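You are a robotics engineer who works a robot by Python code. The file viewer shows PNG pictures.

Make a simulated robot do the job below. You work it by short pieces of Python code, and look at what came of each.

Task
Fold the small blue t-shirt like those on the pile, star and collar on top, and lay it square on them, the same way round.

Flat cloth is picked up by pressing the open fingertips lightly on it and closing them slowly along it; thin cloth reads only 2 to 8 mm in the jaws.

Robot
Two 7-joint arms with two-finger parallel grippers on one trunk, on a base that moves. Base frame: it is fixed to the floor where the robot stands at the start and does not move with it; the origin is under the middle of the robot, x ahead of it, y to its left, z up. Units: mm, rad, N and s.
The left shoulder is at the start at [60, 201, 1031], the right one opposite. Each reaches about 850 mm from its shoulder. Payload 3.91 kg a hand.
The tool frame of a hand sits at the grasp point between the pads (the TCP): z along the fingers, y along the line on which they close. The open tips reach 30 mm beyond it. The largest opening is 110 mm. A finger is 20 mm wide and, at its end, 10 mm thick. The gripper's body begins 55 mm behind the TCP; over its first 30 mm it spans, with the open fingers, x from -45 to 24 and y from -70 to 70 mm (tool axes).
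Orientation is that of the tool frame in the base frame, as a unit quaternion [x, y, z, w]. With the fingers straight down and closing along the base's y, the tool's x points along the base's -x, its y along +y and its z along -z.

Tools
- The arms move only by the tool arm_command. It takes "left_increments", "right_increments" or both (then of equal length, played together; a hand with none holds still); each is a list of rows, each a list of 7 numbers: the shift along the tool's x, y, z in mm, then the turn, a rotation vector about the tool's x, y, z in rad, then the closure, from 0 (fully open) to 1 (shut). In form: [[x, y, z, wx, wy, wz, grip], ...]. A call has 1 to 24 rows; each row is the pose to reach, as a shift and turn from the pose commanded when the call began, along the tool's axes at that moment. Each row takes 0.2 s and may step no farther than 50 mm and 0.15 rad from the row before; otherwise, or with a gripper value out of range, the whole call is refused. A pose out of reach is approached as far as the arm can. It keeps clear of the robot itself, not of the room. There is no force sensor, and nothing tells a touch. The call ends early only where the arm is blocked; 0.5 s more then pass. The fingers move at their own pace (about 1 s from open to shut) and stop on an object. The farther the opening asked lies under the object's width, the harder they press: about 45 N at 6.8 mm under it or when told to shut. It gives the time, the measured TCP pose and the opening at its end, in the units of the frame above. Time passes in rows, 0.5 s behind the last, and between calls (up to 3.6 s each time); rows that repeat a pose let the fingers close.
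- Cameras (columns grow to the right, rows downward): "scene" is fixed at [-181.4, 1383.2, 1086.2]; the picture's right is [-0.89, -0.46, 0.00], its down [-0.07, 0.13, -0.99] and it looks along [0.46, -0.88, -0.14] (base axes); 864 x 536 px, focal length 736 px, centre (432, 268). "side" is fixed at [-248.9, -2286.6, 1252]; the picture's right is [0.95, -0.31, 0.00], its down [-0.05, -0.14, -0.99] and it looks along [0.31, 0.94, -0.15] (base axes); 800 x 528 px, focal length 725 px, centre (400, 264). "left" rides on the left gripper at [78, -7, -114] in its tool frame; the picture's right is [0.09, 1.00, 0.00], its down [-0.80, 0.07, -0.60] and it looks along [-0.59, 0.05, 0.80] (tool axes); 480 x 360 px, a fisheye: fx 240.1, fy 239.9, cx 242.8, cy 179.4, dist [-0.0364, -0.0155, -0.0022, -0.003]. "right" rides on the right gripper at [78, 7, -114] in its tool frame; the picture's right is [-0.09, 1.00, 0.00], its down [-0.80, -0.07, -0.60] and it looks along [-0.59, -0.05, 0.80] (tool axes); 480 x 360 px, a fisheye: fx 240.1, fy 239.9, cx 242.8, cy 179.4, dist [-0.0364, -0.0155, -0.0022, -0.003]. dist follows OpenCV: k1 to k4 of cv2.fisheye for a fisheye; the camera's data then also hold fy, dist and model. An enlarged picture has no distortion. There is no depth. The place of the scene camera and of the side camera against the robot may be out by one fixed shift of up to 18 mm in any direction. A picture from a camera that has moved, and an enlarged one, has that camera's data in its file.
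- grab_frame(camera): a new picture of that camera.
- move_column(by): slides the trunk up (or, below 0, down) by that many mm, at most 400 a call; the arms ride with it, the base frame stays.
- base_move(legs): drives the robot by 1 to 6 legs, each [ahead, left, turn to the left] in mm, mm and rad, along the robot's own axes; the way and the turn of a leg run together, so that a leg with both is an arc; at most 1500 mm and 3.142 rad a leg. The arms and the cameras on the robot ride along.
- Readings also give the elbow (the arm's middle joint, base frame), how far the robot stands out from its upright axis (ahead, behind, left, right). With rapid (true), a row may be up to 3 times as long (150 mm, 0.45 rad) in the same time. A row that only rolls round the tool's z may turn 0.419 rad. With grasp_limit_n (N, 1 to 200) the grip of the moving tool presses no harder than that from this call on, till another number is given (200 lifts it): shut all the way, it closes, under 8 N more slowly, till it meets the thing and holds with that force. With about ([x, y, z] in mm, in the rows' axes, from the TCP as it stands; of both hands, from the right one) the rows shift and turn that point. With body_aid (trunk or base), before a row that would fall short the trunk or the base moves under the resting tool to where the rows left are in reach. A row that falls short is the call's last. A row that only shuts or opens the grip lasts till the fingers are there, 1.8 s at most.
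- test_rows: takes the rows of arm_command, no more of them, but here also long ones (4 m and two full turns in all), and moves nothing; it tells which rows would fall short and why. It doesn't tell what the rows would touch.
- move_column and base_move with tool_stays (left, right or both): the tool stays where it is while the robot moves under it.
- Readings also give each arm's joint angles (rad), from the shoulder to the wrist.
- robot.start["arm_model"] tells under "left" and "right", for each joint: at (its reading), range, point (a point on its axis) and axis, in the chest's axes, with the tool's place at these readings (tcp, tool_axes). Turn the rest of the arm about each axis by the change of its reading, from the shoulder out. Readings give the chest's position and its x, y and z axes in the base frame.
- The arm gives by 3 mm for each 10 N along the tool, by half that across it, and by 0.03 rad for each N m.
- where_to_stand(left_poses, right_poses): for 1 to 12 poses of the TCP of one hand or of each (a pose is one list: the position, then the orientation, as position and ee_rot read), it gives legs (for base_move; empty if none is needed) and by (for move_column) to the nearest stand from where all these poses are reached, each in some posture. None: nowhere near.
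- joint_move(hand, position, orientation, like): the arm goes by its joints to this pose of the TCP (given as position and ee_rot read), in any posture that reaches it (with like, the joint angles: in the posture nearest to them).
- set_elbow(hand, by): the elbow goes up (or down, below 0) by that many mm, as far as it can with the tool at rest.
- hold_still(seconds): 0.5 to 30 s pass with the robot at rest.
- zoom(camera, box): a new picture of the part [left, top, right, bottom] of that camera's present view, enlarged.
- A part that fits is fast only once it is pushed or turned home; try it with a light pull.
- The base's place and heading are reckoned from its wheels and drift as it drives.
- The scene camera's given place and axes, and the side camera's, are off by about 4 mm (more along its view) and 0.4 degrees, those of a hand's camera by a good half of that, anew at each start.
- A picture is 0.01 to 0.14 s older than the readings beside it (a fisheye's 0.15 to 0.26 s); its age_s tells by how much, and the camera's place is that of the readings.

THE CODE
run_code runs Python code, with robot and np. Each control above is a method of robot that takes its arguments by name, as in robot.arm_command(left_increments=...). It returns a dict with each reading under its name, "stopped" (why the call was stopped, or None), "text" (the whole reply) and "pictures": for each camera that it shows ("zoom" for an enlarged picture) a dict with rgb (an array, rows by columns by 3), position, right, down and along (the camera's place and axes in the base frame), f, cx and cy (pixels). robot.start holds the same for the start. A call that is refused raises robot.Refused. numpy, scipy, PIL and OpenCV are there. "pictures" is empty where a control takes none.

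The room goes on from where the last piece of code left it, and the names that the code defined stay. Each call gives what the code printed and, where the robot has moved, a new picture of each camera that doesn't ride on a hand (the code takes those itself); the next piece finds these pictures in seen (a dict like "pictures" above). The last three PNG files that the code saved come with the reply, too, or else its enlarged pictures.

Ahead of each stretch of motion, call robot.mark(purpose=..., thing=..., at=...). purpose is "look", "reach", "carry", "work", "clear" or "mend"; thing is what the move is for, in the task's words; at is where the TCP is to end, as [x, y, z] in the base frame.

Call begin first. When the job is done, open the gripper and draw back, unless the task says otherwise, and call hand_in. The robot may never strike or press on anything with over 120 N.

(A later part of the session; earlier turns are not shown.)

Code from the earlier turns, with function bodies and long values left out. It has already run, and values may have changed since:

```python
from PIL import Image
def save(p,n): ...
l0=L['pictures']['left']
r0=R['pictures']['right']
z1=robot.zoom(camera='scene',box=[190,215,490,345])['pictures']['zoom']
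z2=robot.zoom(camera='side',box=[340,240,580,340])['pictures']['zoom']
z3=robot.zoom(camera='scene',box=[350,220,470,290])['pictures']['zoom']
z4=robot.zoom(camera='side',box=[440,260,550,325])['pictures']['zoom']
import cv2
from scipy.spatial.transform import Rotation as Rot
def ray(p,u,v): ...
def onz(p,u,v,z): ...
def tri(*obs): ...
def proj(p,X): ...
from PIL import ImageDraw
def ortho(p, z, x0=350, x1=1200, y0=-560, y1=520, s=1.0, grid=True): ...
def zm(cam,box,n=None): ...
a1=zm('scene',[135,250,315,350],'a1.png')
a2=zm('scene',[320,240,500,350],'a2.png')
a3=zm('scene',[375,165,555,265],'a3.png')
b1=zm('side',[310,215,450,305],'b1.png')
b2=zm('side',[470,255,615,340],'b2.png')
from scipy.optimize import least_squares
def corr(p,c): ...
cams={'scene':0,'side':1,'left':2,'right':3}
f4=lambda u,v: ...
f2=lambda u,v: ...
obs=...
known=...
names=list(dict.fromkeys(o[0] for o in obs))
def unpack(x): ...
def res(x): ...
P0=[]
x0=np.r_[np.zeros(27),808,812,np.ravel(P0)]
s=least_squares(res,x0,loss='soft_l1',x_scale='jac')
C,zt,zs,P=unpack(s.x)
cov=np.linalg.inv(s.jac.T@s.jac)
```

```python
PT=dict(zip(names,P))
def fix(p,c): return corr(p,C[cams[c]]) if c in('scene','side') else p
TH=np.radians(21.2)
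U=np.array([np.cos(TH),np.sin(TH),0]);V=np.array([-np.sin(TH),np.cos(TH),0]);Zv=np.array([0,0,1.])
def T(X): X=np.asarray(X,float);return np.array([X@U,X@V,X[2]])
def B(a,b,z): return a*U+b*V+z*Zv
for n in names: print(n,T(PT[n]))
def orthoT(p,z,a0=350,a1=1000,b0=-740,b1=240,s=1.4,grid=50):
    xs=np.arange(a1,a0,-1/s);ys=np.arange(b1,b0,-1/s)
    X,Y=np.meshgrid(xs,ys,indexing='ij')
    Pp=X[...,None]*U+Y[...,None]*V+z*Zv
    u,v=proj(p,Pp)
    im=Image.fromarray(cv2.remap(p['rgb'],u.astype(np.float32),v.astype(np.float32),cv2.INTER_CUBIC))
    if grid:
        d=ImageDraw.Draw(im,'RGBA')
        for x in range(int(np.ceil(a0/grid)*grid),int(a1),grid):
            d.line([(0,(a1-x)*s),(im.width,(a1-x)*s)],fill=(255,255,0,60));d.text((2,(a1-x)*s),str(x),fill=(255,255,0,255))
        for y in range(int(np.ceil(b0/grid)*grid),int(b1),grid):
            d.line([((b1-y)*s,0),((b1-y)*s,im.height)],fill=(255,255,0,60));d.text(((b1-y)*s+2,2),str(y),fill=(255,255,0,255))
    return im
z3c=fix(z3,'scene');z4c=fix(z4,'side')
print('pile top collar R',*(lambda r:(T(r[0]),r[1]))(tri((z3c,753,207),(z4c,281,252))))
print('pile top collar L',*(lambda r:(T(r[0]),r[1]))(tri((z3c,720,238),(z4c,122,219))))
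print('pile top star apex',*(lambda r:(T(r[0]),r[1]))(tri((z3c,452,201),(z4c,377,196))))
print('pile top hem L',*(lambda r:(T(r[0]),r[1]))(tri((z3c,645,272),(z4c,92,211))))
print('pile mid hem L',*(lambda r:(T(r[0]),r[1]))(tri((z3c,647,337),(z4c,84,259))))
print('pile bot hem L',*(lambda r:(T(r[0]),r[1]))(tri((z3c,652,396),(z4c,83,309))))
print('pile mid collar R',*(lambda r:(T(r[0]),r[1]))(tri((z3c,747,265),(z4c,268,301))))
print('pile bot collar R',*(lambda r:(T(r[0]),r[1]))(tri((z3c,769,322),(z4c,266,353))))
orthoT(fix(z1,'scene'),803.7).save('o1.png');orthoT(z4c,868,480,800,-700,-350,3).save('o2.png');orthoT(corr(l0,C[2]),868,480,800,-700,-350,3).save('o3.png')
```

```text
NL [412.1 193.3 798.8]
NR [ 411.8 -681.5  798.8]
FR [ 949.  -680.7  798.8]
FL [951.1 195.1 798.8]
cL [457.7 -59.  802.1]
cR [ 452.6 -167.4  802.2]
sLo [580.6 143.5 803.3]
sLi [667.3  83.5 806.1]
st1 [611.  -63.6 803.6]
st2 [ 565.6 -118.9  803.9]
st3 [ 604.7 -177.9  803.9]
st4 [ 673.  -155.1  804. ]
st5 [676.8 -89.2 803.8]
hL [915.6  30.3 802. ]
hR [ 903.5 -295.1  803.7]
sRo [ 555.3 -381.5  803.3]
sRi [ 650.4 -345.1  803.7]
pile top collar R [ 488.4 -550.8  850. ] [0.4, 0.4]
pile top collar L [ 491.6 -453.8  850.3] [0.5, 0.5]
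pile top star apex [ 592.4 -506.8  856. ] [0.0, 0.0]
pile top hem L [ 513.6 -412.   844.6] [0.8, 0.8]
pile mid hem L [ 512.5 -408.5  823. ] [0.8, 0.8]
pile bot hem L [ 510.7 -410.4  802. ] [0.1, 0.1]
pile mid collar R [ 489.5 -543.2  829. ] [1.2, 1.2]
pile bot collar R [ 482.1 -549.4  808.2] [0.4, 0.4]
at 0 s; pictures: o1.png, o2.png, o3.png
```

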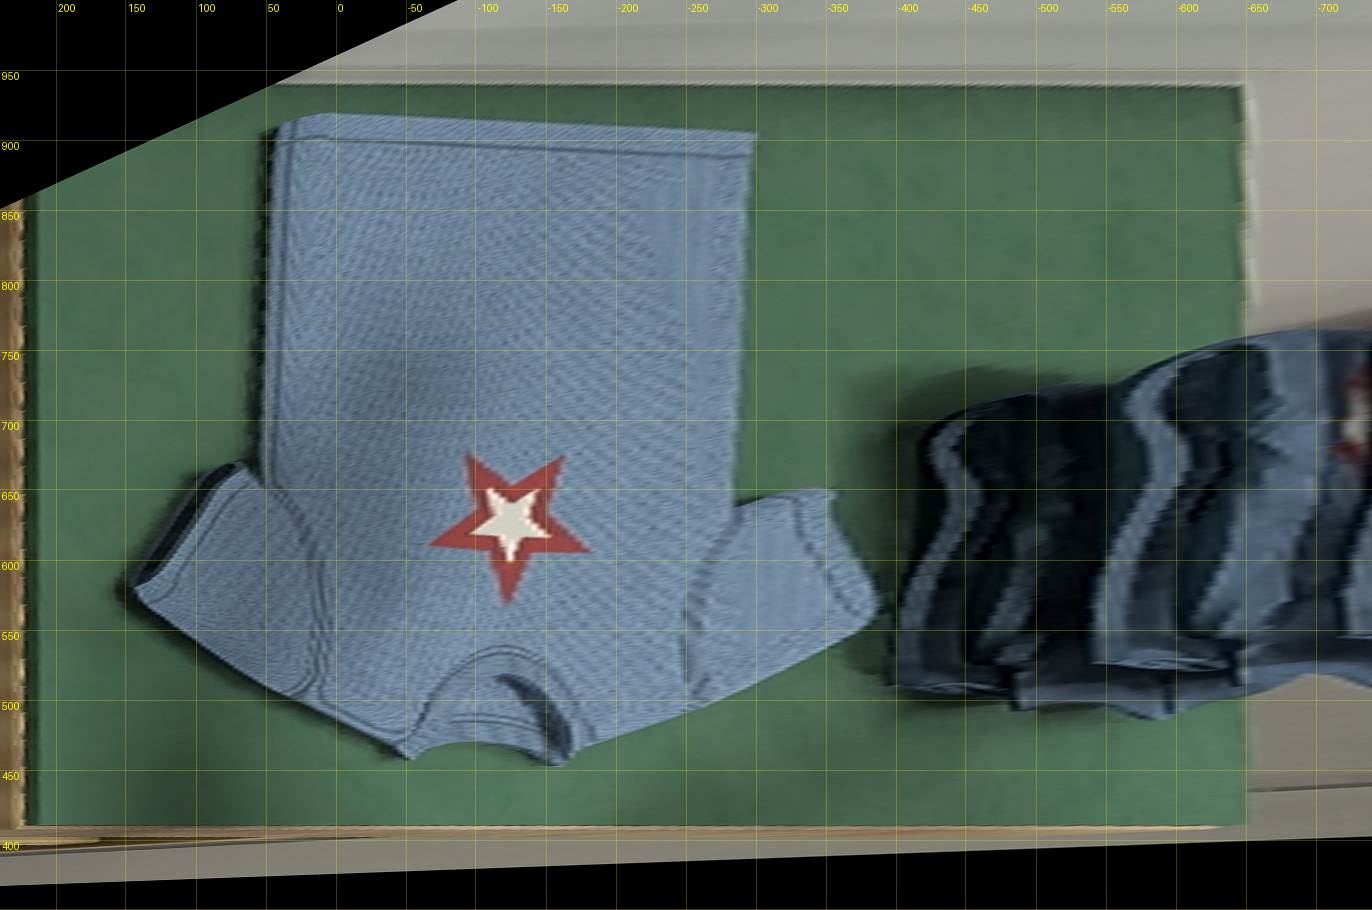

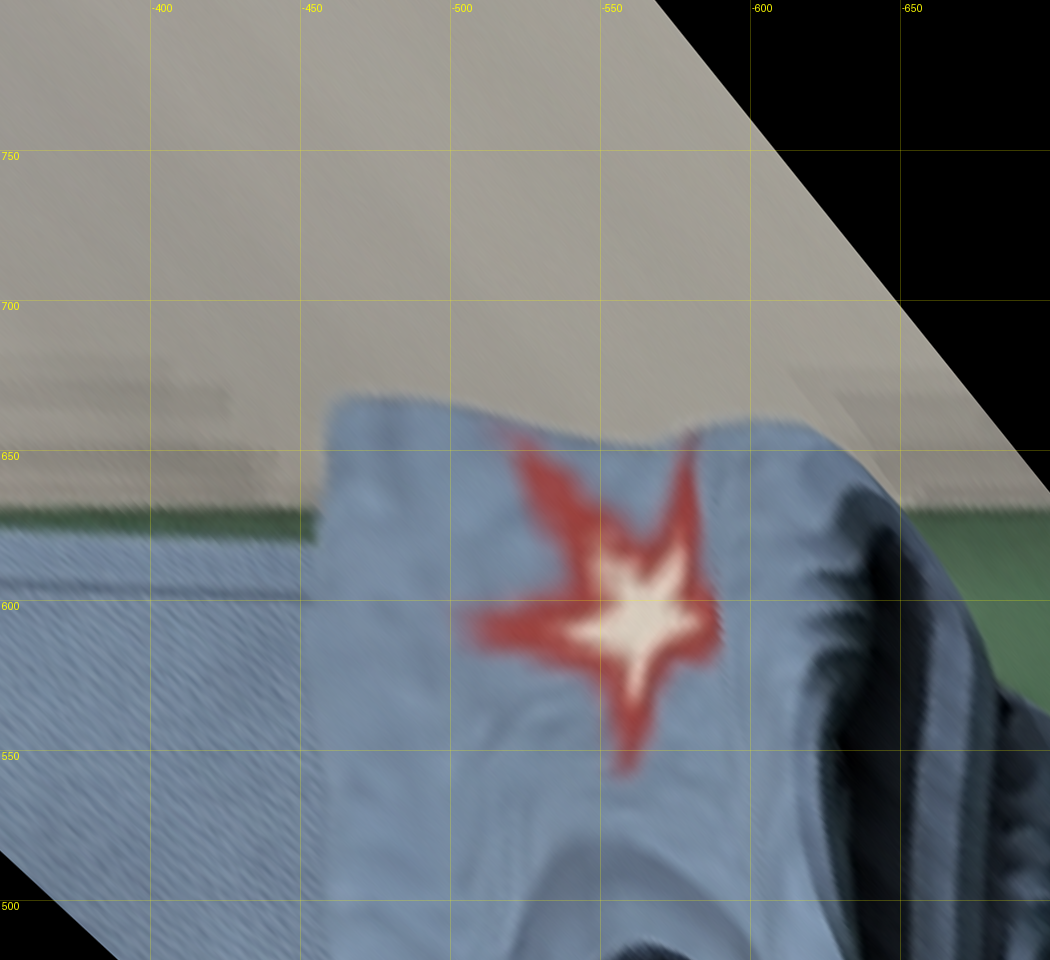

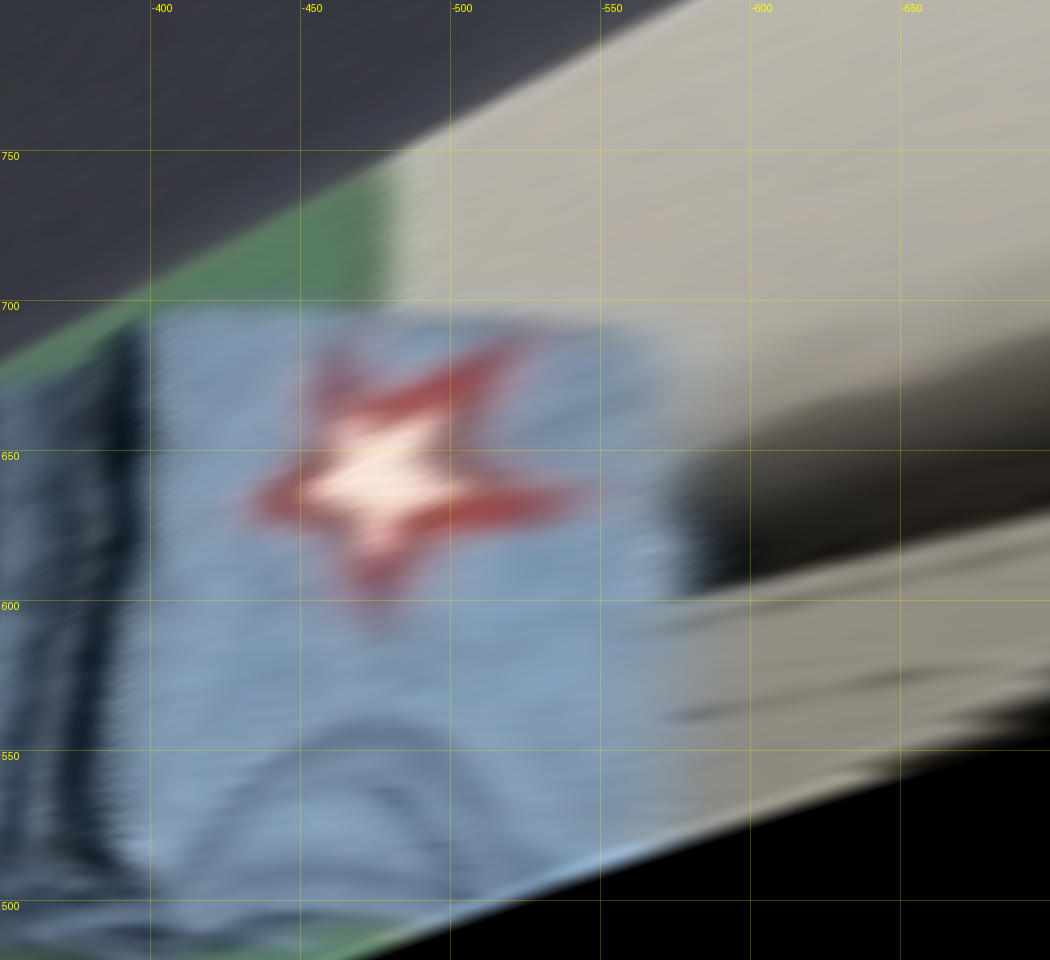

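```python
orthoT(z4c,857,450,800,-680,-350,2.5).save('o2.png');orthoT(corr(l0,C[2]),857,450,800,-680,-350,2.5).save('o3.png')
for nm,(p,u,v,z) in dict(hemR_bot=(z4c,354,374,800),hemR_top=(z4c,372,272,843),foldR_bot=(z4c,688,305,810),foldR_top=(z4c,697,202,852),foldL_top=(z3c,79,228,852),foldL_bot=(z3c,90,347,810)).items():
    print(nm,[T(onz(p,u,v,z+dz)) for dz in(-2,0,2)])
for b in(-400,-410,-420):
    o,d=ray(z3c,79,228);t=(b-o@V)/(d@V);print(T(o+t*d))
for b in(-585,-595,-605):
    o,d=ray(z4c,697,202);t=(b-o@V)/(d@V);print(T(o+t*d))
    o,d=ray(z4c,372,272);t=(b-o@V)/(d@V);print('   ',T(o+t*d))
```

```text
hemR_bot [array([ 513.9, -569. ,  798. ]), array([ 506.7, -575.7,  800. ]), array([ 499.5, -582.4,  802. ])]
hemR_top [array([ 518.4, -573.7,  841. ]), array([ 510.5, -581.1,  843. ]), array([ 502.5, -588.6,  845. ])]
foldR_bot [array([ 698.3, -591.5,  808. ]), array([ 690.1, -598.3,  810. ]), array([ 681.9, -605.1,  812. ])]
foldR_top [array([ 714.8, -581.3,  850. ]), array([ 705.6, -588.8,  852. ]), array([ 696.4, -596.4,  854. ])]
foldL_top [array([ 717.2, -457.7,  850. ]), array([ 713.7, -441.4,  852. ]), array([ 710.2, -425.1,  854. ])]
foldL_bot [array([ 713.7, -457.8,  808. ]), array([ 710.8, -444.1,  810. ]), array([ 707.9, -430.4,  812. ])]
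[ 704.9 -400.   857.1]
[ 707.  -410.   855.9]
[ 709.1 -420.   854.6]
[ 710.2 -585.   851. ]
    [ 506.3 -585.   844. ]
[ 698.1 -595.   853.6]
    [ 495.6 -595.   846.7]
[ 686.  -605.   856.3]
    [ 484.9 -605.   849.4]
at 0 s; pictures: o2.png, o3.png
```

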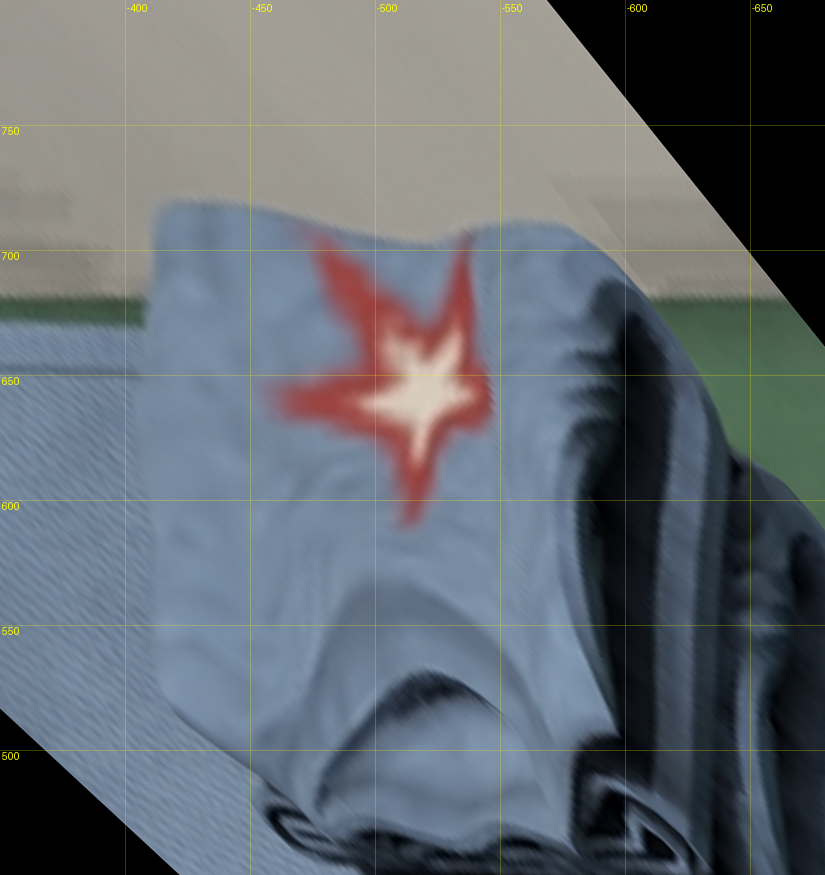

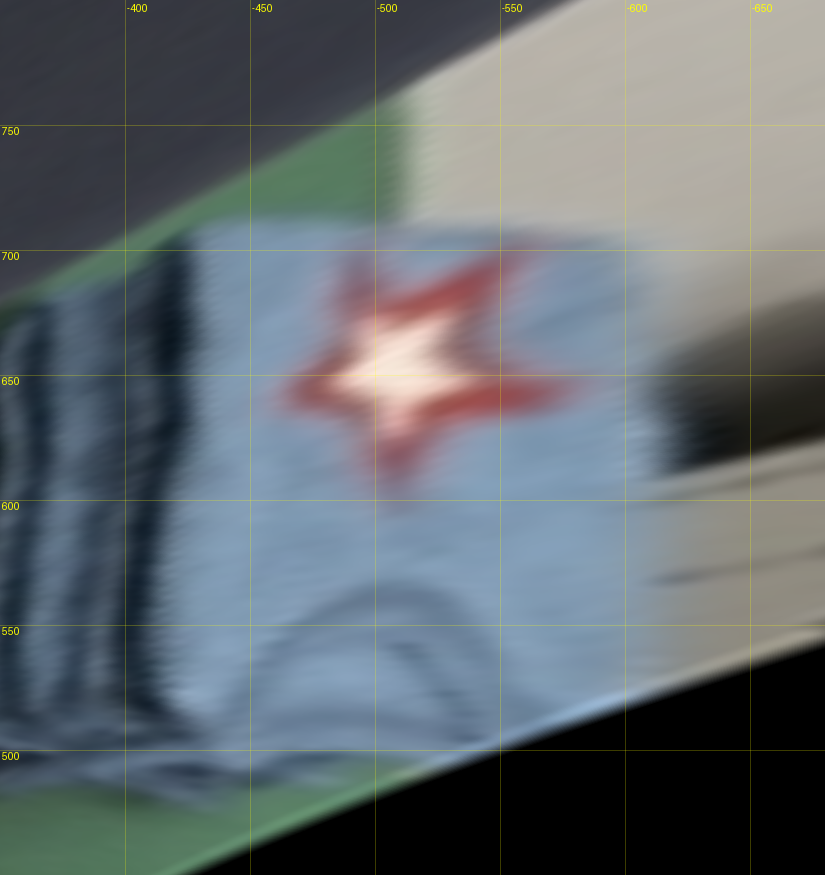

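```python
c1=zm('side',[150,400,370,528],'c1.png')
c2=zm('scene',[420,380,864,536],'c2.png')
sc=fix(robot.start['pictures']['scene'],'scene');sd=fix(robot.start['pictures']['side'],'side')
print('rail end',T(tri((sc,297,158),(sd,617,212))[0]),tri((sc,297,158),(sd,617,212))[1])
for u,v in[(1350,5),(1390,33),(1480,33),(1570,30),(1608,8)]:
    print([onz(r0,*f2(u,v),z) for z in(200,250,300,350)])
for p,u,v in[(sc,297,158),(sd,617,212)]:
    o,d=ray(p,u,v);print(T(o+d*(960-o@U)/(d@U)))
```

```text
rail end [ 952.3 -706.9 1076. ] [2.1, 2.1]
[array([ 160.9, -220.1,  200. ]), array([ 168.5, -211.2,  250. ]), array([ 176.1, -202.3,  300. ]), array([ 183.7, -193.4,  350. ])]
[array([ 229.1, -157.5,  200. ]), array([ 232.7, -152.2,  250. ]), array([ 236.3, -147. ,  300. ]), array([ 239.9, -141.8,  350. ])]
[array([244.5,  -6.1, 200. ]), array([247.2,  -9.7, 250. ]), array([249.9, -13.3, 300. ]), array([252.6, -16.9, 350. ])]
[array([238. , 151.2, 200. ]), array([241.1, 138.5, 250. ]), array([244.1, 125.7, 300. ]), array([247.2, 113. , 350. ])]
[array([186.4, 225.5, 200. ]), array([192.5, 208.4, 250. ]), array([198.6, 191.3, 300. ]), array([204.7, 174.2, 350. ])]
[ 960.  -731.8 1078.1]
[ 960.  -701.7 1073.3]
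at 0 s; pictures: c1.png, c2.png
```

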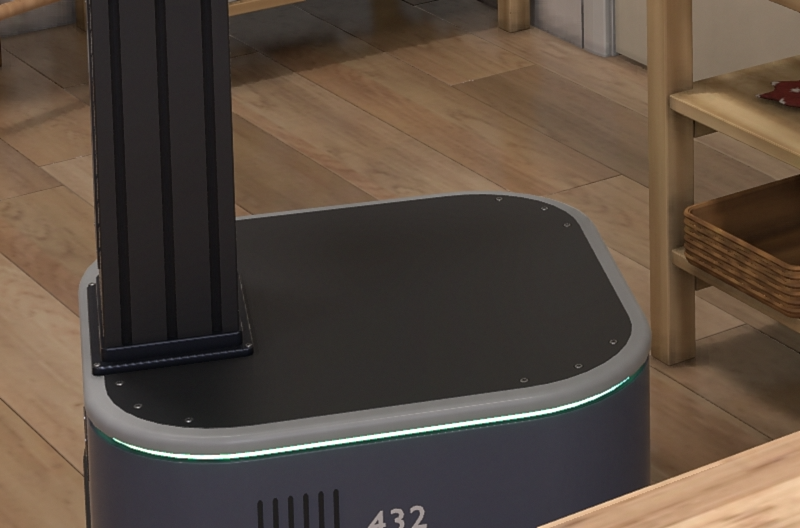

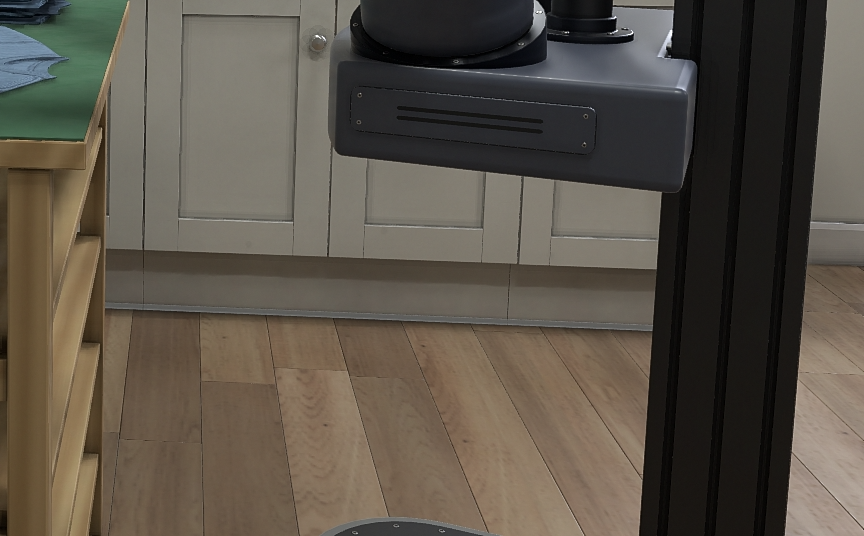

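```python
AM=robot.start['arm_model']
def fk(h,q):
    m=AM[h];R=np.eye(3);t=np.zeros(3);pts=[];axs=[]
    for i in range(7):
        p=np.array(m['point'][i]);ax=np.array(m['axis'][i]);ax=ax/np.linalg.norm(ax)
        pts.append(R@p+t);axs.append(R@ax)
        K=np.array([[0,-ax[2],ax[1]],[ax[2],0,-ax[0]],[-ax[1],ax[0],0]]);th=q[i]-m['at'][i]
        Ri=np.eye(3)+np.sin(th)*K+(1-np.cos(th))*K@K
        t=R@(p-Ri@p)+t;R=R@Ri
    return R@np.array(m['tcp'])+t,R@np.array(m['tool_axes']).T,np.array(pts),np.array(axs)
def ik(h,p,Rt,q0,it=60):
    q=np.array(q0,float);rg=np.array(AM[h]['range'])
    for k in range(it):
        pp,RR,pts,axs=fk(h,q)
        e=np.r_[(p-pp)/300,Rot.from_matrix(Rt@RR.T).as_rotvec()]
        if np.linalg.norm(e)<1e-3:break
        J=np.vstack([np.cross(axs,pp-pts).T/300,axs.T])
        dq=J.T@np.linalg.solve(J@J.T+2e-3*np.eye(6),e)
        dq*=min(1,0.25/np.abs(dq).max());q=np.clip(q+dq,rg[:,0]+.03,rg[:,1]-.03)
    return q,np.linalg.norm(e)*300
R0=np.diag([-1.,1,-1])
def ori(yaw,pitch=0,roll=0):
    # degrees, relative to table axes: pitch>0 fingers point away (+a); roll>0 fingers point to the left (+b)
    return (Rot.from_euler('z',TH+np.radians(yaw))*Rot.from_euler('x',roll,degrees=True)*Rot.from_euler('y',-pitch,degrees=True)).as_matrix()@R0
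def body(h,q):
    p,R,pts,axs=fk(h,q);S=[]
    def seg(a,b,r,n):
        for t in np.linspace(0,1,n):S.append(np.r_[a+(b-a)*t,r])
    seg(pts[0],pts[1],75,3);seg(pts[1],pts[3],55,8);seg(pts[3],pts[5],48,8);seg(pts[5],p-R[:,2]*120,45,3)
    seg(p+R@[-10,-45,-85],p+R@[-10,45,-85],42,3);S.append(np.r_[p+R@[78,0,-120],30])
    return np.array(S)
def clear(ql,qr):
    A=body('left',ql);Bq=body('right',qr)
    return (np.linalg.norm(A[:,None,:3]-Bq[None,:,:3],axis=2)-A[:,None,3]-Bq[None,:,3]).min()
def evalstand(a0,b0,hd,dz,far,pf,pn,path,verbose=False):
    Rc=Rot.from_euler('z',TH+np.radians(hd)).as_matrix();c=B(a0,b0,1030.5+dz)
    near='left' if far=='right' else 'right'
    q={h:np.array(AM[h]['at']) for h in AM};worst=1e9;we=0;wd=0
    for (db,z,roll) in path:
        for h,a,b,pt in((far,890,-42,pf),(near,490,-26,pn)):
            R=ori(-2.4,pt,roll);p=B(a,b+db,z)-R[:,2]*30
            q[h],e=ik(h,Rc.T@(p-c),Rc.T@R,q[h]);we=max(we,e)
            pts=fk(h,q[h])[2];wd=max(wd,np.linalg.norm(pts[5]-pts[1]))
        cl=clear(q['left'],q['right']);worst=min(worst,cl)
        if verbose:print(db,z,roll,round(cl),np.round(q['left'],2).tolist(),np.round(q['right'],2).tolist())
    return round(worst),round(we),round(wd)
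path=[(0,860,0),(0,800,0),(-45,890,0),(-90,965,0),(-10,890,-10),(70,805,-20),(-108,800,0),(-40,900,0),(50,975,0),(-30,890,10),(-115,805,20)]
import time;t0=time.time()
out=[]
for far,sg in(('left',1),('right',-1)):
  for hd,a0 in((0,132),(-20*sg,108),(-40*sg,90),(-60*sg,98)):
    for off in(-60,20,100,180):
      b0=-60+sg*off
      for pf,pn in((30,20),(40,30)):
        r=evalstand(a0,b0,hd,30,far,pf,pn,path);out.append((r,far,hd,a0,b0,pf,pn))
for o in sorted([o for o in out if o[0][1]<5],key=lambda o:-o[0][0])[:25]:print(o)
print(time.time()-t0)
```

```text
((5, 0, 640), 'right', 40, 90, -160, 30, 20)
((-8, 0, 635), 'left', -40, 90, 40, 30, 20)
((-11, 0, 633), 'right', 0, 132, 0, 40, 30)
((-15, 0, 622), 'right', 20, 108, -80, 40, 30)
((-15, 0, 619), 'right', 60, 98, -240, 30, 20)
((-18, 0, 645), 'left', -20, 108, -40, 30, 20)
((-21, 0, 605), 'left', -40, 90, 40, 40, 30)
((-24, 0, 614), 'left', -60, 98, 120, 30, 20)
((-28, 0, 611), 'right', 20, 108, 0, 30, 20)
((-31, 0, 612), 'right', 40, 90, -160, 40, 30)
((-38, 0, 596), 'right', 40, 90, -80, 30, 20)
((-39, 0, 581), 'right', 20, 108, 0, 40, 30)
((-42, 0, 626), 'left', 0, 132, -120, 40, 30)
((-44, 0, 586), 'left', -60, 98, 120, 40, 30)
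((-45, 0, 592), 'right', 60, 98, -240, 40, 30)
((-59, 0, 591), 'left', -40, 90, -40, 30, 20)
((-62, 0, 606), 'left', -20, 108, -120, 30, 20)
((-63, 0, 561), 'left', -40, 90, -40, 40, 30)
((-64, 0, 571), 'right', 60, 98, -160, 30, 20)
((-68, 0, 572), 'right', 40, 90, 0, 30, 20)
((-70, 0, 575), 'left', -20, 108, -120, 40, 30)
((-72, 0, 567), 'right', 40, 90, -80, 40, 30)
((-73, 0, 566), 'left', -60, 98, 40, 30, 20)
((-81, 0, 537), 'right', 60, 98, -80, 30, 20)
((-82, 0, 608), 'left', -60, 98, -120, 30, 20)
13.634982347488403
at 0 s; pictures: none, as the robot has not moved
```

```python
def evalstand(a0,b0,hd,dz,far,pf,pn,path,verbose=False):
    Rc=Rot.from_euler('z',TH+np.radians(hd)).as_matrix();c=B(a0,b0,1030.5+dz)
    near='left' if far=='right' else 'right'
    q={h:np.array(AM[h]['at']) for h in AM};worst=1e9;we=0;wd=0
    for (db,z,rf,rn) in path:
        for h,a,b,pt,roll in((far,888,-42,pf,rf),(near,492,-26,pn,rn)):
            R=ori(-2.4,pt,roll);p=B(a,b+db,z)-R[:,2]*30
            q[h],e=ik(h,Rc.T@(p-c),Rc.T@R,q[h]);we=max(we,e)
            pts=fk(h,q[h])[2];wd=max(wd,np.linalg.norm(pts[5]-pts[1]))
        cl=clear(q['left'],q['right']);worst=min(worst,cl)
        if verbose:print(db,z,round(cl),round(wd),np.round(q['left'],2).tolist(),np.round(q['right'],2).tolist())
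    return round(worst),round(we),round(wd)
pathR=[(0,860,0,0),(0,800,0,0),(-35,890,0,-12),(-70,965,0,-20),(10,890,-5,-20),(90,805,-10,-20),(-88,800,0,0),(-20,900,0,-10),(70,975,0,-10),(-10,890,10,0),(-95,805,20,10)]
pathL=[(0,860,0,0),(0,800,0,0),(-35,890,0,0),(-70,965,0,5),(10,890,-10,0),(90,805,-20,-10),(-88,800,0,0),(-20,900,0,15),(70,975,0,20),(-10,890,5,20),(-95,805,10,20)]
out=[]
for far,sg,path in(('left',1,pathL),('right',-1,pathR)):
  for hd,a0 in((0,132),(-20*sg,108),(-40*sg,90)):
    for off in(-80,-30,20,70,120,170):
      b0=-35+sg*off
      for dz in(0,70):
       for pf,pn in((25,10),(30,25),(38,10),(38,35)):
        r=evalstand(a0,b0,hd,dz,far,pf,pn,path);out.append((r,far,hd,a0,b0,dz,pf,pn))
for o in sorted([o for o in out if o[0][1]<5 and o[0][2]<638],key=lambda o:-o[0][0])[:25]:print(o)
```

```text
((63, 0, 632), 'right', 40, 90, -205, 0, 38, 10)
((56, 0, 634), 'left', -40, 90, 135, 0, 38, 10)
((49, 0, 629), 'right', 20, 108, -105, 0, 38, 10)
((43, 0, 630), 'left', -20, 108, 35, 0, 38, 10)
((43, 0, 632), 'right', 40, 90, -205, 0, 38, 35)
((42, 0, 623), 'right', 40, 90, -155, 0, 30, 25)
((40, 0, 612), 'left', -40, 90, 85, 70, 38, 10)
((40, 0, 637), 'right', 20, 108, -105, 70, 38, 10)
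((40, 0, 601), 'right', 40, 90, -155, 0, 38, 10)
((37, 0, 617), 'right', 40, 90, -105, 70, 25, 10)
((34, 0, 612), 'left', -20, 108, -15, 70, 38, 10)
((34, 0, 603), 'left', -40, 90, 85, 0, 38, 10)
((33, 0, 629), 'right', 20, 108, -105, 0, 38, 35)
((30, 0, 633), 'left', -40, 90, 85, 70, 30, 25)
((29, 0, 629), 'right', 0, 132, -5, 0, 38, 35)
((29, 0, 601), 'right', 20, 108, -55, 0, 38, 10)
((29, 0, 630), 'right', 40, 90, -155, 70, 30, 25)
((27, 0, 610), 'right', 40, 90, -155, 70, 38, 10)
((26, 0, 603), 'left', -20, 108, -15, 0, 38, 10)
((25, 0, 620), 'left', -40, 90, 35, 70, 25, 10)
((25, 0, 626), 'left', -40, 90, 85, 0, 30, 25)
((25, 0, 624), 'right', 20, 108, -5, 70, 25, 10)
((25, 0, 611), 'right', 40, 90, -105, 0, 25, 10)
((24, 0, 629), 'right', 0, 132, -5, 0, 38, 10)
((22, 0, 584), 'left', -40, 90, 35, 70, 38, 10)
at 0 s; pictures: none, as the robot has not moved
```

```python
for b0 in(0,15,30):
  for dz in(0,40):
    print(b0,dz,[(pf,pn,evalstand(112,b0,-21.2,dz,'left',pf,pn,pathL)) for pf,pn in((32,0),(32,10),(36,0),(36,10),(36,20))])
evalstand(112,20,-21.2,0,'left',36,5,pathL,True)
orthoT(corr(l0,C[2]),803.5,420,700,-400,170,2.4,25).save('o1.png')
```

```text
0 0 [(32, 0, (41, 0, 621)), (32, 10, (29, 0, 621)), (36, 0, (34, 0, 609)), (36, 10, (31, 0, 609)), (36, 20, (18, 0, 609))]
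0 40 [(32, 0, (47, 0, 624)), (32, 10, (38, 0, 624)), (36, 0, (39, 0, 612)), (36, 10, (37, 0, 612)), (36, 20, (25, 0, 612))]
15 0 [(32, 0, (42, 0, 629)), (32, 10, (35, 0, 629)), (36, 0, (35, 0, 617)), (36, 10, (36, 0, 617)), (36, 20, (26, 0, 617))]
15 40 [(32, 0, (48, 0, 632)), (32, 10, (44, 0, 632)), (36, 0, (40, 0, 621)), (36, 10, (43, 0, 621)), (36, 20, (31, 0, 621))]
30 0 [(32, 0, (44, 0, 637)), (32, 10, (42, 0, 637)), (36, 0, (37, 0, 625)), (36, 10, (42, 0, 625)), (36, 20, (33, 0, 625))]
30 40 [(32, 0, (49, 0, 640)), (32, 10, (51, 0, 640)), (36, 0, (41, 0, 629)), (36, 10, (49, 0, 629)), (36, 20, (38, 0, 629))]
0 860 50 557 [-0.19, 1.06, -0.3, 1.08, -0.62, 0.52, 0.81] [-0.67, 0.85, 0.16, 1.75, -0.57, 0.81, 0.89]
0 800 58 559 [-0.18, 1.17, -0.34, 1.07, -0.64, 0.41, 0.88] [-0.67, 0.97, 0.1, 1.77, -0.64, 0.66, 0.95]
-35 890 49 574 [-0.24, 1.07, -0.27, 0.98, -0.6, 0.64, 0.8] [-0.59, 0.74, 0.19, 1.78, -0.56, 0.88, 0.81]
-70 965 65 602 [-0.29, 1.06, -0.21, 0.78, -0.57, 0.87, 0.73] [-0.45, 0.56, 0.28, 1.74, -0.43, 1.02, 0.61]
10 890 70 602 [-0.08, 0.94, -0.16, 1.16, -0.54, 0.44, 0.71] [-0.67, 0.81, 0.21, 1.71, -0.56, 0.91, 0.9]
90 805 44 602 [0.31, 0.97, 0.1, 1.29, -0.51, 0.17, 0.5] [-0.91, 1.16, 0.14, 1.48, -0.63, 0.96, 1.11]
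-88 800 54 602 [-0.29, 1.35, -0.41, 0.8, -0.46, 0.58, 0.84] [-0.46, 0.87, 0.1, 1.87, -0.72, 0.63, 0.83]
-20 900 84 602 [-0.28, 1.04, -0.37, 1.01, -0.46, 0.6, 0.7] [-0.34, 0.7, 0.38, 1.83, -0.45, 0.74, 0.68]
70 975 72 602 [-0.18, 0.79, -0.32, 1.13, -0.44, 0.65, 0.52] [-0.49, 0.7, 0.47, 1.67, -0.35, 0.88, 0.79]
-10 890 87 602 [-0.29, 1.08, -0.41, 1.0, -0.51, 0.63, 0.73] [-0.28, 0.73, 0.41, 1.86, -0.41, 0.66, 0.63]
-95 805 90 620 [-0.32, 1.44, -0.44, 0.62, -0.52, 0.79, 0.83] [-0.05, 0.83, 0.34, 1.91, -0.5, 0.5, 0.43]
at 0 s; pictures: o1.png
```

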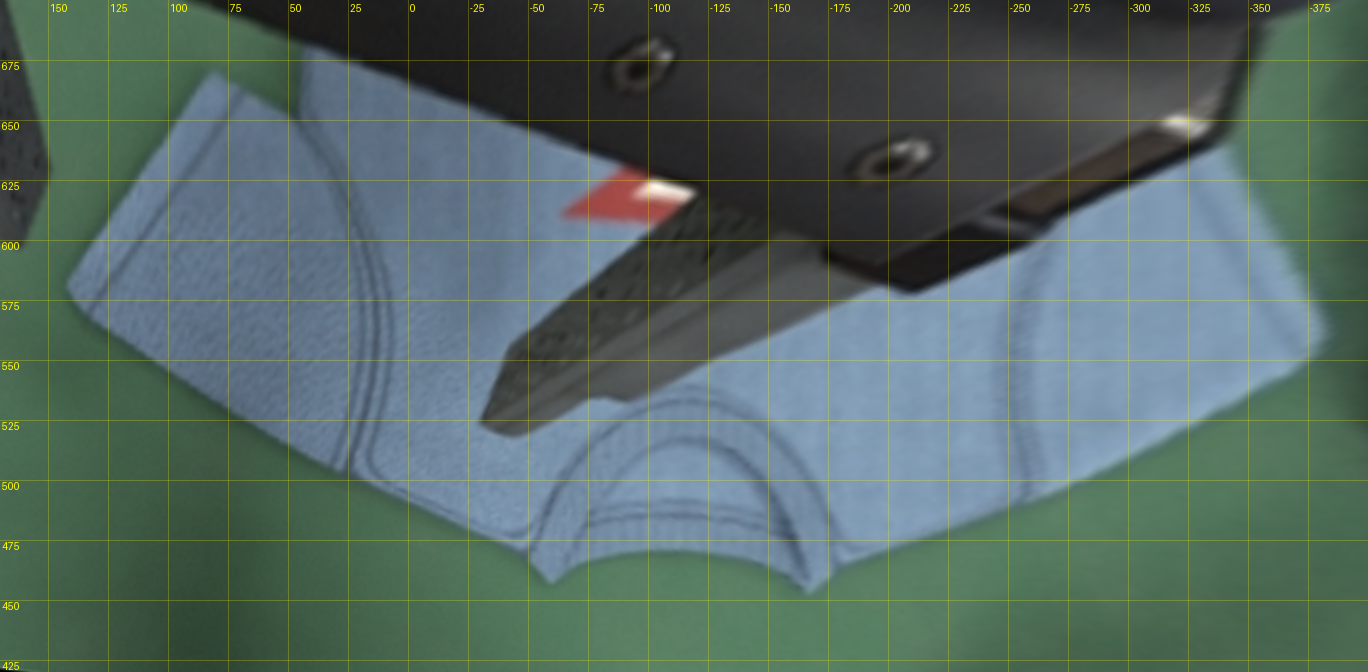

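```python
from scipy.spatial.transform import Slerp
from scipy.interpolate import PchipInterpolator
cmd={};last={}
def sync(r,hands=('left','right')):
    for h in hands:
        g=cmd[h][2] if h in cmd else 0.0
        cmd[h]=(np.array(r[h+'_position'],float),Rot.from_quat(r[h+'_ee_rot']).as_matrix(),g)
def tip(r,h):
    R=Rot.from_quat(r[h+'_ee_rot']).as_matrix();return np.array(r[h+'_position'])+R[:,2]*30
def show(r):
    last['r']=r
    print('t',r['time_s'],'stopped',r['stopped'],'chest',r['chest position'])
    for h in('left','right'):
        R=Rot.from_quat(r[h+'_ee_rot']).as_matrix()
        print(h,'tipT',T(tip(r,h)),'err',T(np.array(r[h+'_position'])-cmd[h][0]),'rot err mrad',Rot.from_matrix(R@cmd[h][1].T).as_rotvec()*1000,'w',r[h+'_width'],'q',r[h+'_joint angles'],'elbowT',T(r[h+'_elbow']))
def mkpath(h,wps,ease=True):
    # wps: list of (row index, tip [a,b,z] in table axes, (yaw,pitch,roll), grip)
    p0,Rc,g0=cmd[h];ks=[0]+[w[0] for w in wps]
    tips=np.array([p0+Rc[:,2]*30]+[B(*w[1]) for w in wps]);Rs=Rot.from_matrix([Rc]+[ori(*w[2]) for w in wps]);gs=[g0]+[w[3] for w in wps]
    k=np.arange(1,ks[-1]+1).astype(float)
    if len(wps)==1 and ease:
        x=k/ks[-1];k=ks[-1]*(0.4*x+0.6*(3*x**2-2*x**3))
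    k=np.minimum(k,ks[-1])
    tt=np.array([T(t) for t in tips])
    Pp=PchipInterpolator(ks,tt)(k);RR=Slerp(ks,Rs)(k).as_matrix();G=np.interp(k,ks,gs)
    return [(B(*p)-R[:,2]*30,R,float(g)) for p,R,g in zip(Pp,RR,G)]
def torows(h,path):
    p0,Rc,_=cmd[h]
    return [[*map(float,Rc.T@(p-p0)),*map(float,Rot.from_matrix(Rc.T@R).as_rotvec()),g] for p,R,g in path]
def go(left=None,right=None,test=False,**kw):
    paths={h:mkpath(h,w) for h,w in(('left',left),('right',right)) if w}
    args={h+'_increments':torows(h,p) for h,p in paths.items()}
    if test:
        print(robot.test_rows(**args)['text']);return paths
    r=robot.arm_command(**args,**kw)
    for h,p in paths.items():cmd[h]=p[-1]
    show(r)
    if r['stopped']:print(r['text'])
    return r
robot.mark(purpose='reach',thing='small blue t-shirt',at=[550,304,949])
r=robot.base_move(legs=[[97,48.5,0]]);sync(r);show(r);print(r['text'])
```

```text
t 1.5 stopped None chest [100.3, 49.5, 1030.5]
left tipT [625.4  85.2 918.5] err [0. 0. 0.] rot err mrad [0. 0. 0.] w 110.1 q [-0.01, 0.408, -0.042, 1.759, -0.398, 1.002, 0.194] elbowT [ 399.6  226.6 1321.5]
right tipT [ 425.6 -195.1  912.9] err [0. 0. 0.] rot err mrad [0. 0. 0.] w 110.1 q [-0.41, 0.442, 0.079, 1.995, -0.435, 0.923, 0.787] elbowT [ 196.1 -293.4 1337.1]
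time_s: 1.5
left_position: [552.3, 305.6, 948.5]
left_ee_rot: [0.0, 1.0, 0.0, -0.001]
left_width: 110.1
left_joint angles: [-0.01, 0.408, -0.042, 1.759, -0.398, 1.002, 0.194]
left_elbow: [290.6, 355.8, 1321.5]
right_position: [467.4, -28.0, 942.9]
right_ee_rot: [-0.001, 1.0, 0.0, 0.0]
right_width: 110.1
right_joint angles: [-0.41, 0.442, 0.079, 1.995, -0.435, 0.923, 0.787]
right_elbow: [288.9, -202.6, 1337.1]
trunk travel left (down, up): [-475.0, 115.0]
robot x, y, heading: [97.3, 47.6, -0.005]
stands out: [502.0, 287.0, 372.0, 320.0]
chest position: [100.3, 49.5, 1030.5]
chest axes: [[1.0, -0.0001, -0.002], [0.0001, 1.0, -0.0005], [0.002, 0.0005, 1.0]]
at 2 s; pictures: scene, side
```

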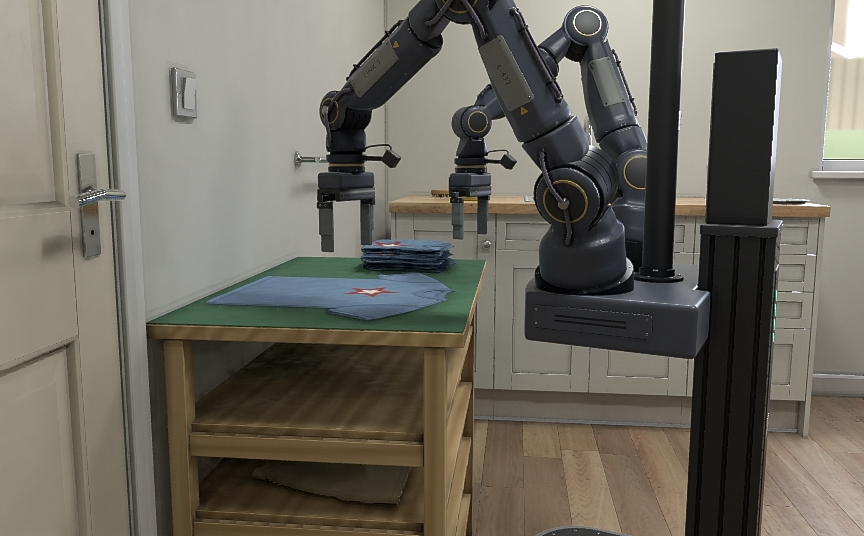

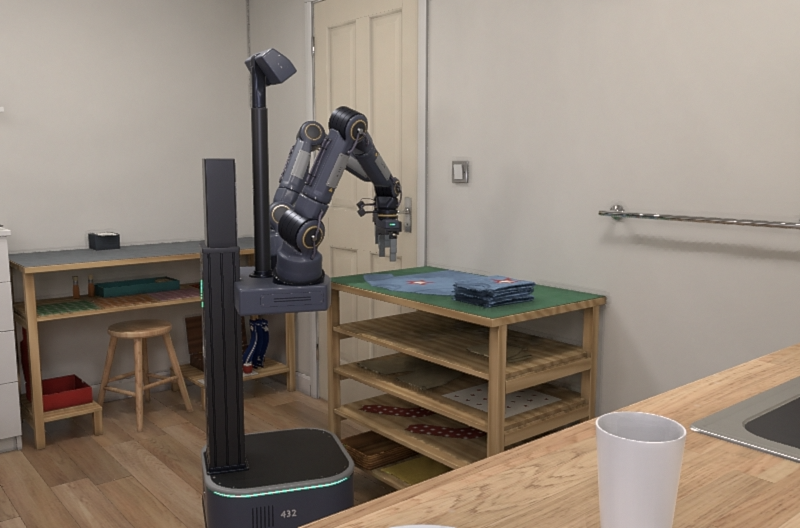

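```python
def hp(h):
    p=robot.grab_frame(camera=h)['pictures'][h];return p
# mount corrections, expressed in the tool frame
Rl0=Rot.from_quat(robot.start['left_ee_rot']).as_matrix();Rr0=Rot.from_quat(robot.start['right_ee_rot']).as_matrix()
MC={'left':np.r_[Rl0.T@C[2,:3],Rl0.T@C[2,3:]],'right':np.r_[Rr0.T@C[3,:3],Rr0.T@C[3,3:]]}
def hpc(h):
    R=Rot.from_quat(last['r'][h+'_ee_rot']).as_matrix();return corr(hp(h),np.r_[R@MC[h][:3],R@MC[h][3:]])
l1=hpc('left');r1=hpc('right')
def overlay(im,pts,a1,b1,s,col=(255,0,255)):
    d=ImageDraw.Draw(im)
    for p in pts:
        x=(b1-p[1])*s;y=(a1-p[0])*s;d.line([(x-5,y),(x+5,y)],fill=col);d.line([(x,y-5),(x,y+5)],fill=col)
    return im
feat=[T(PT[n]) for n in names]
overlay(orthoT(l1,803.5,380,900,-450,230,2),feat,900,230,2).save('o1.png')
overlay(orthoT(r1,803.5,380,900,-450,230,2),feat,900,230,2).save('o2.png')
GO=1-50/110
go(left=[(12,[888,-42.5,835],(-2.4,32,0),GO)],right=[(12,[505,-26.5,835],(-2.4,0,0),GO)],test=True);
```

```text
every row is in reach
at 2 s; pictures: scene, side, o1.png, o2.png
```

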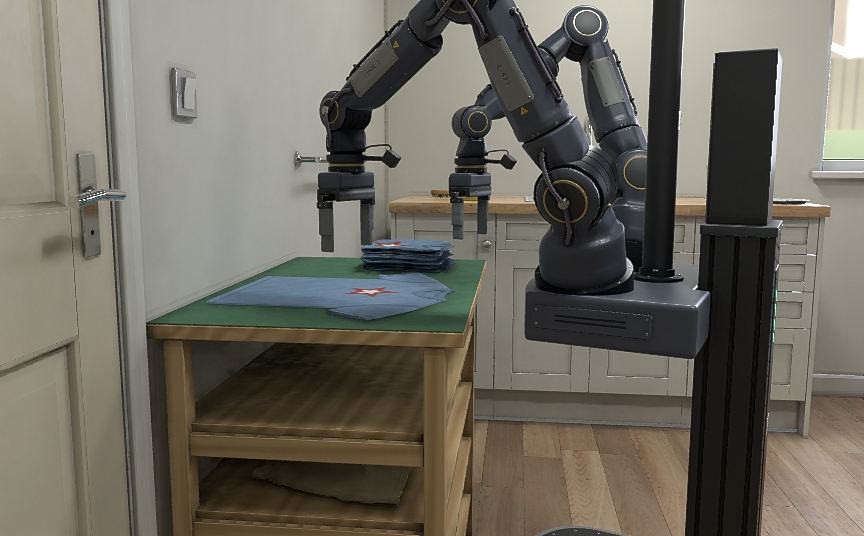

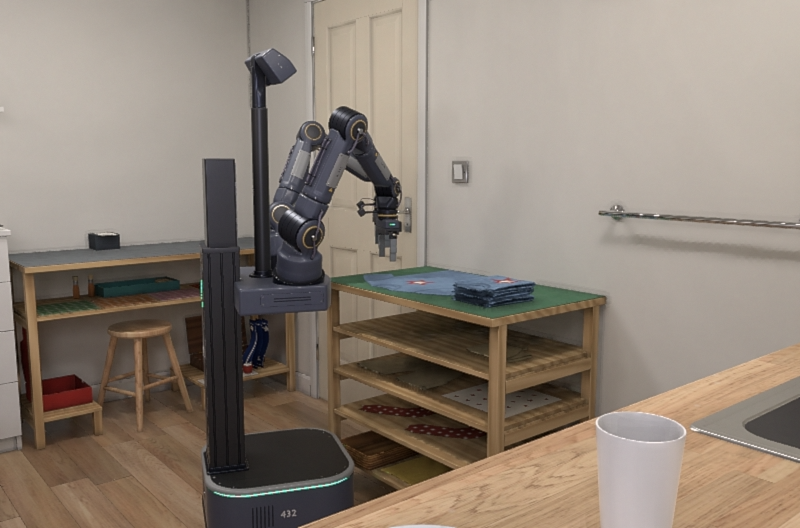

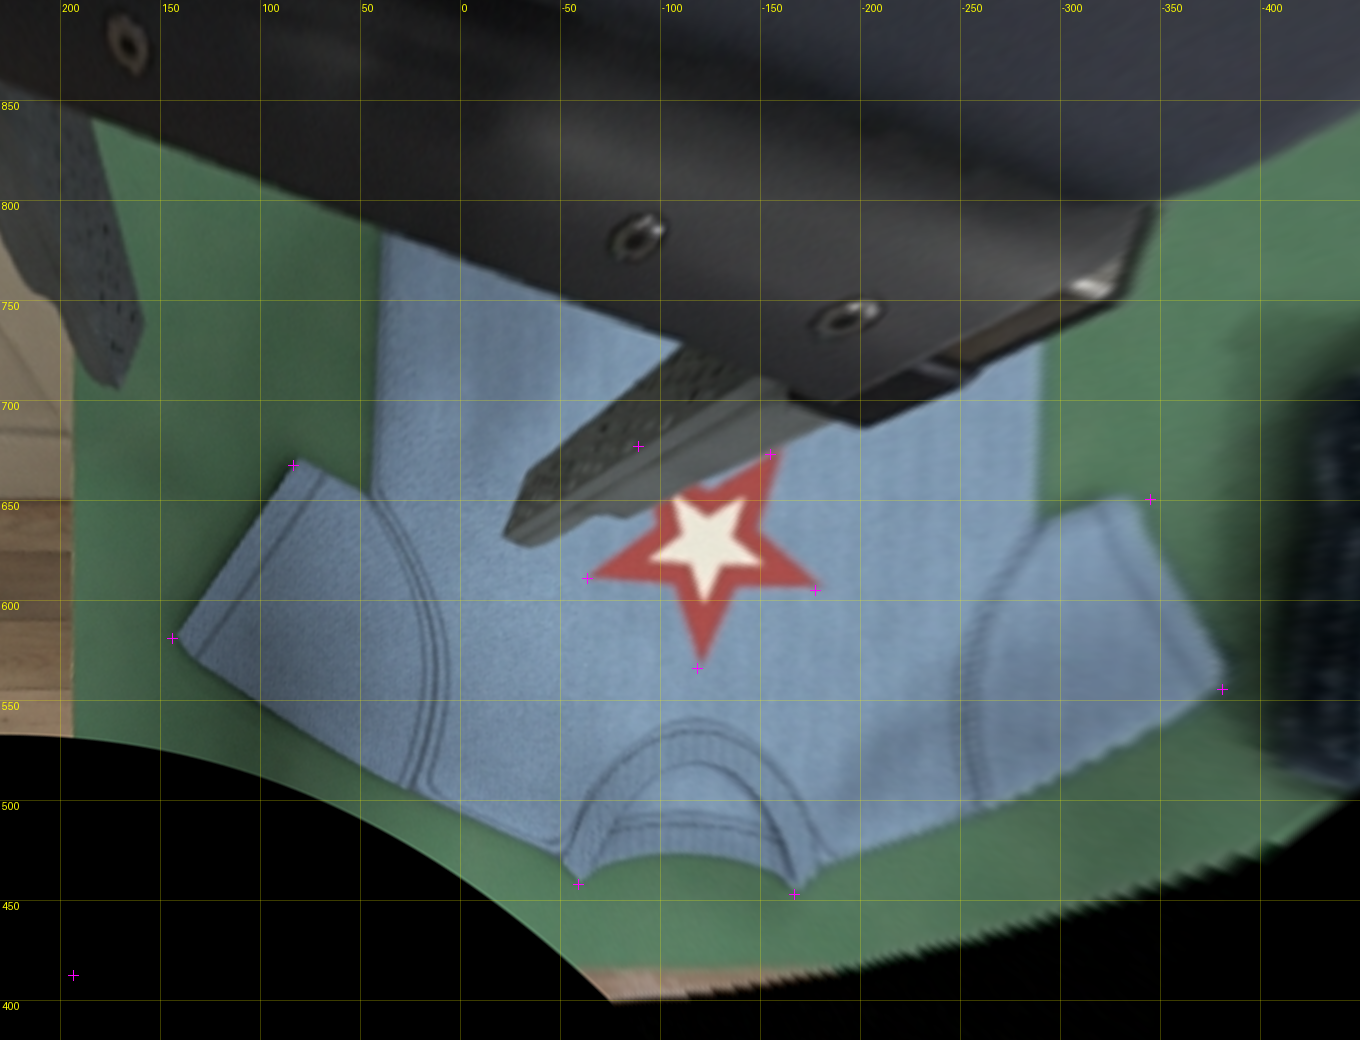

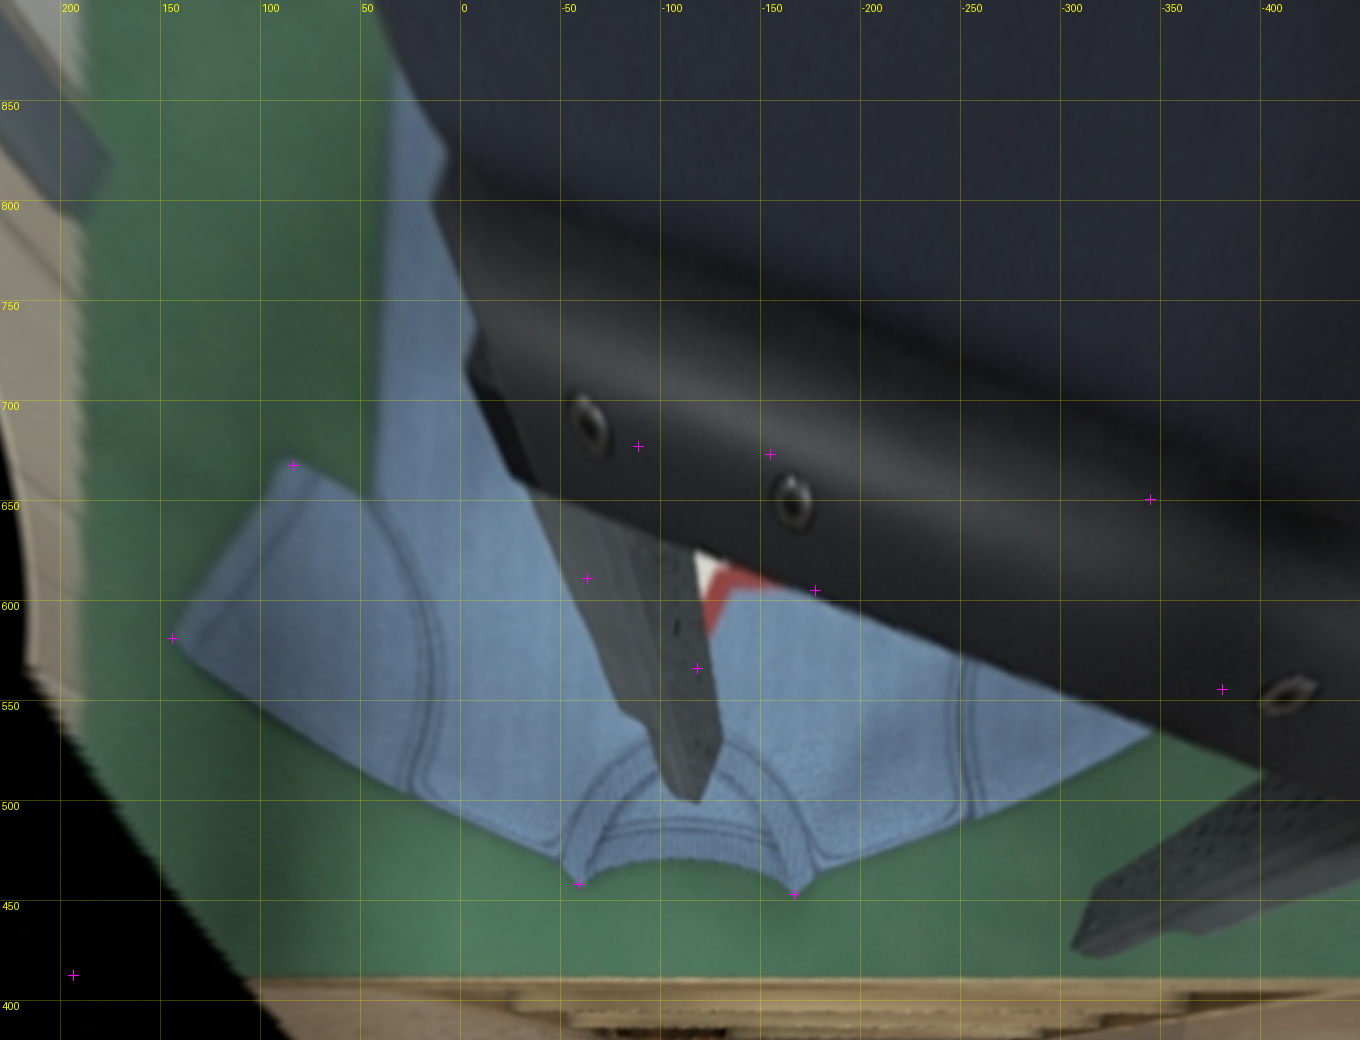

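```python
robot.mark(purpose='reach',thing='small blue t-shirt',at=B(872,-42.5,826).round().tolist())
r=go(left=[(12,[890,-43,828],(-2.4,32,0),GO)],right=[(12,[505,-27,828],(-2.4,0,0),GO)])
l2=hpc('left');r2=hpc('right')
Image.fromarray(np.hstack([l2['rgb'],r2['rgb']])).resize((1920,720),Image.LANCZOS).save('hands.png')
overlay(orthoT(l2,803.5,700,980,-330,100,3,25),feat,980,100,3).save('o1.png')
overlay(orthoT(r2,803.5,400,680,-250,180,3,25),feat,680,180,3).save('o2.png')
```

```text
t 5.7 stopped None chest [100.6, 49.6, 1030.5]
left tipT [888.1 -41.8 828.6] err [-1.9  1.2  0.7] rot err mrad [ 0.7  2.3 -3.9] w 50.2 q [-0.147, 1.101, -0.279, 1.031, -0.527, 0.55, 0.698] elbowT [ 517.    78.3 1188.2]
right tipT [504.  -26.1 829.2] err [-0.9  0.9  1.2] rot err mrad [ 1.3  4.3 -6.7] w 50.1 q [-0.651, 0.97, 0.15, 1.63, -0.501, 0.86, 0.819] elbowT [ 332.5 -190.2 1267.1]
at 6 s; pictures: scene, side, hands.png, o1.png, o2.png
```

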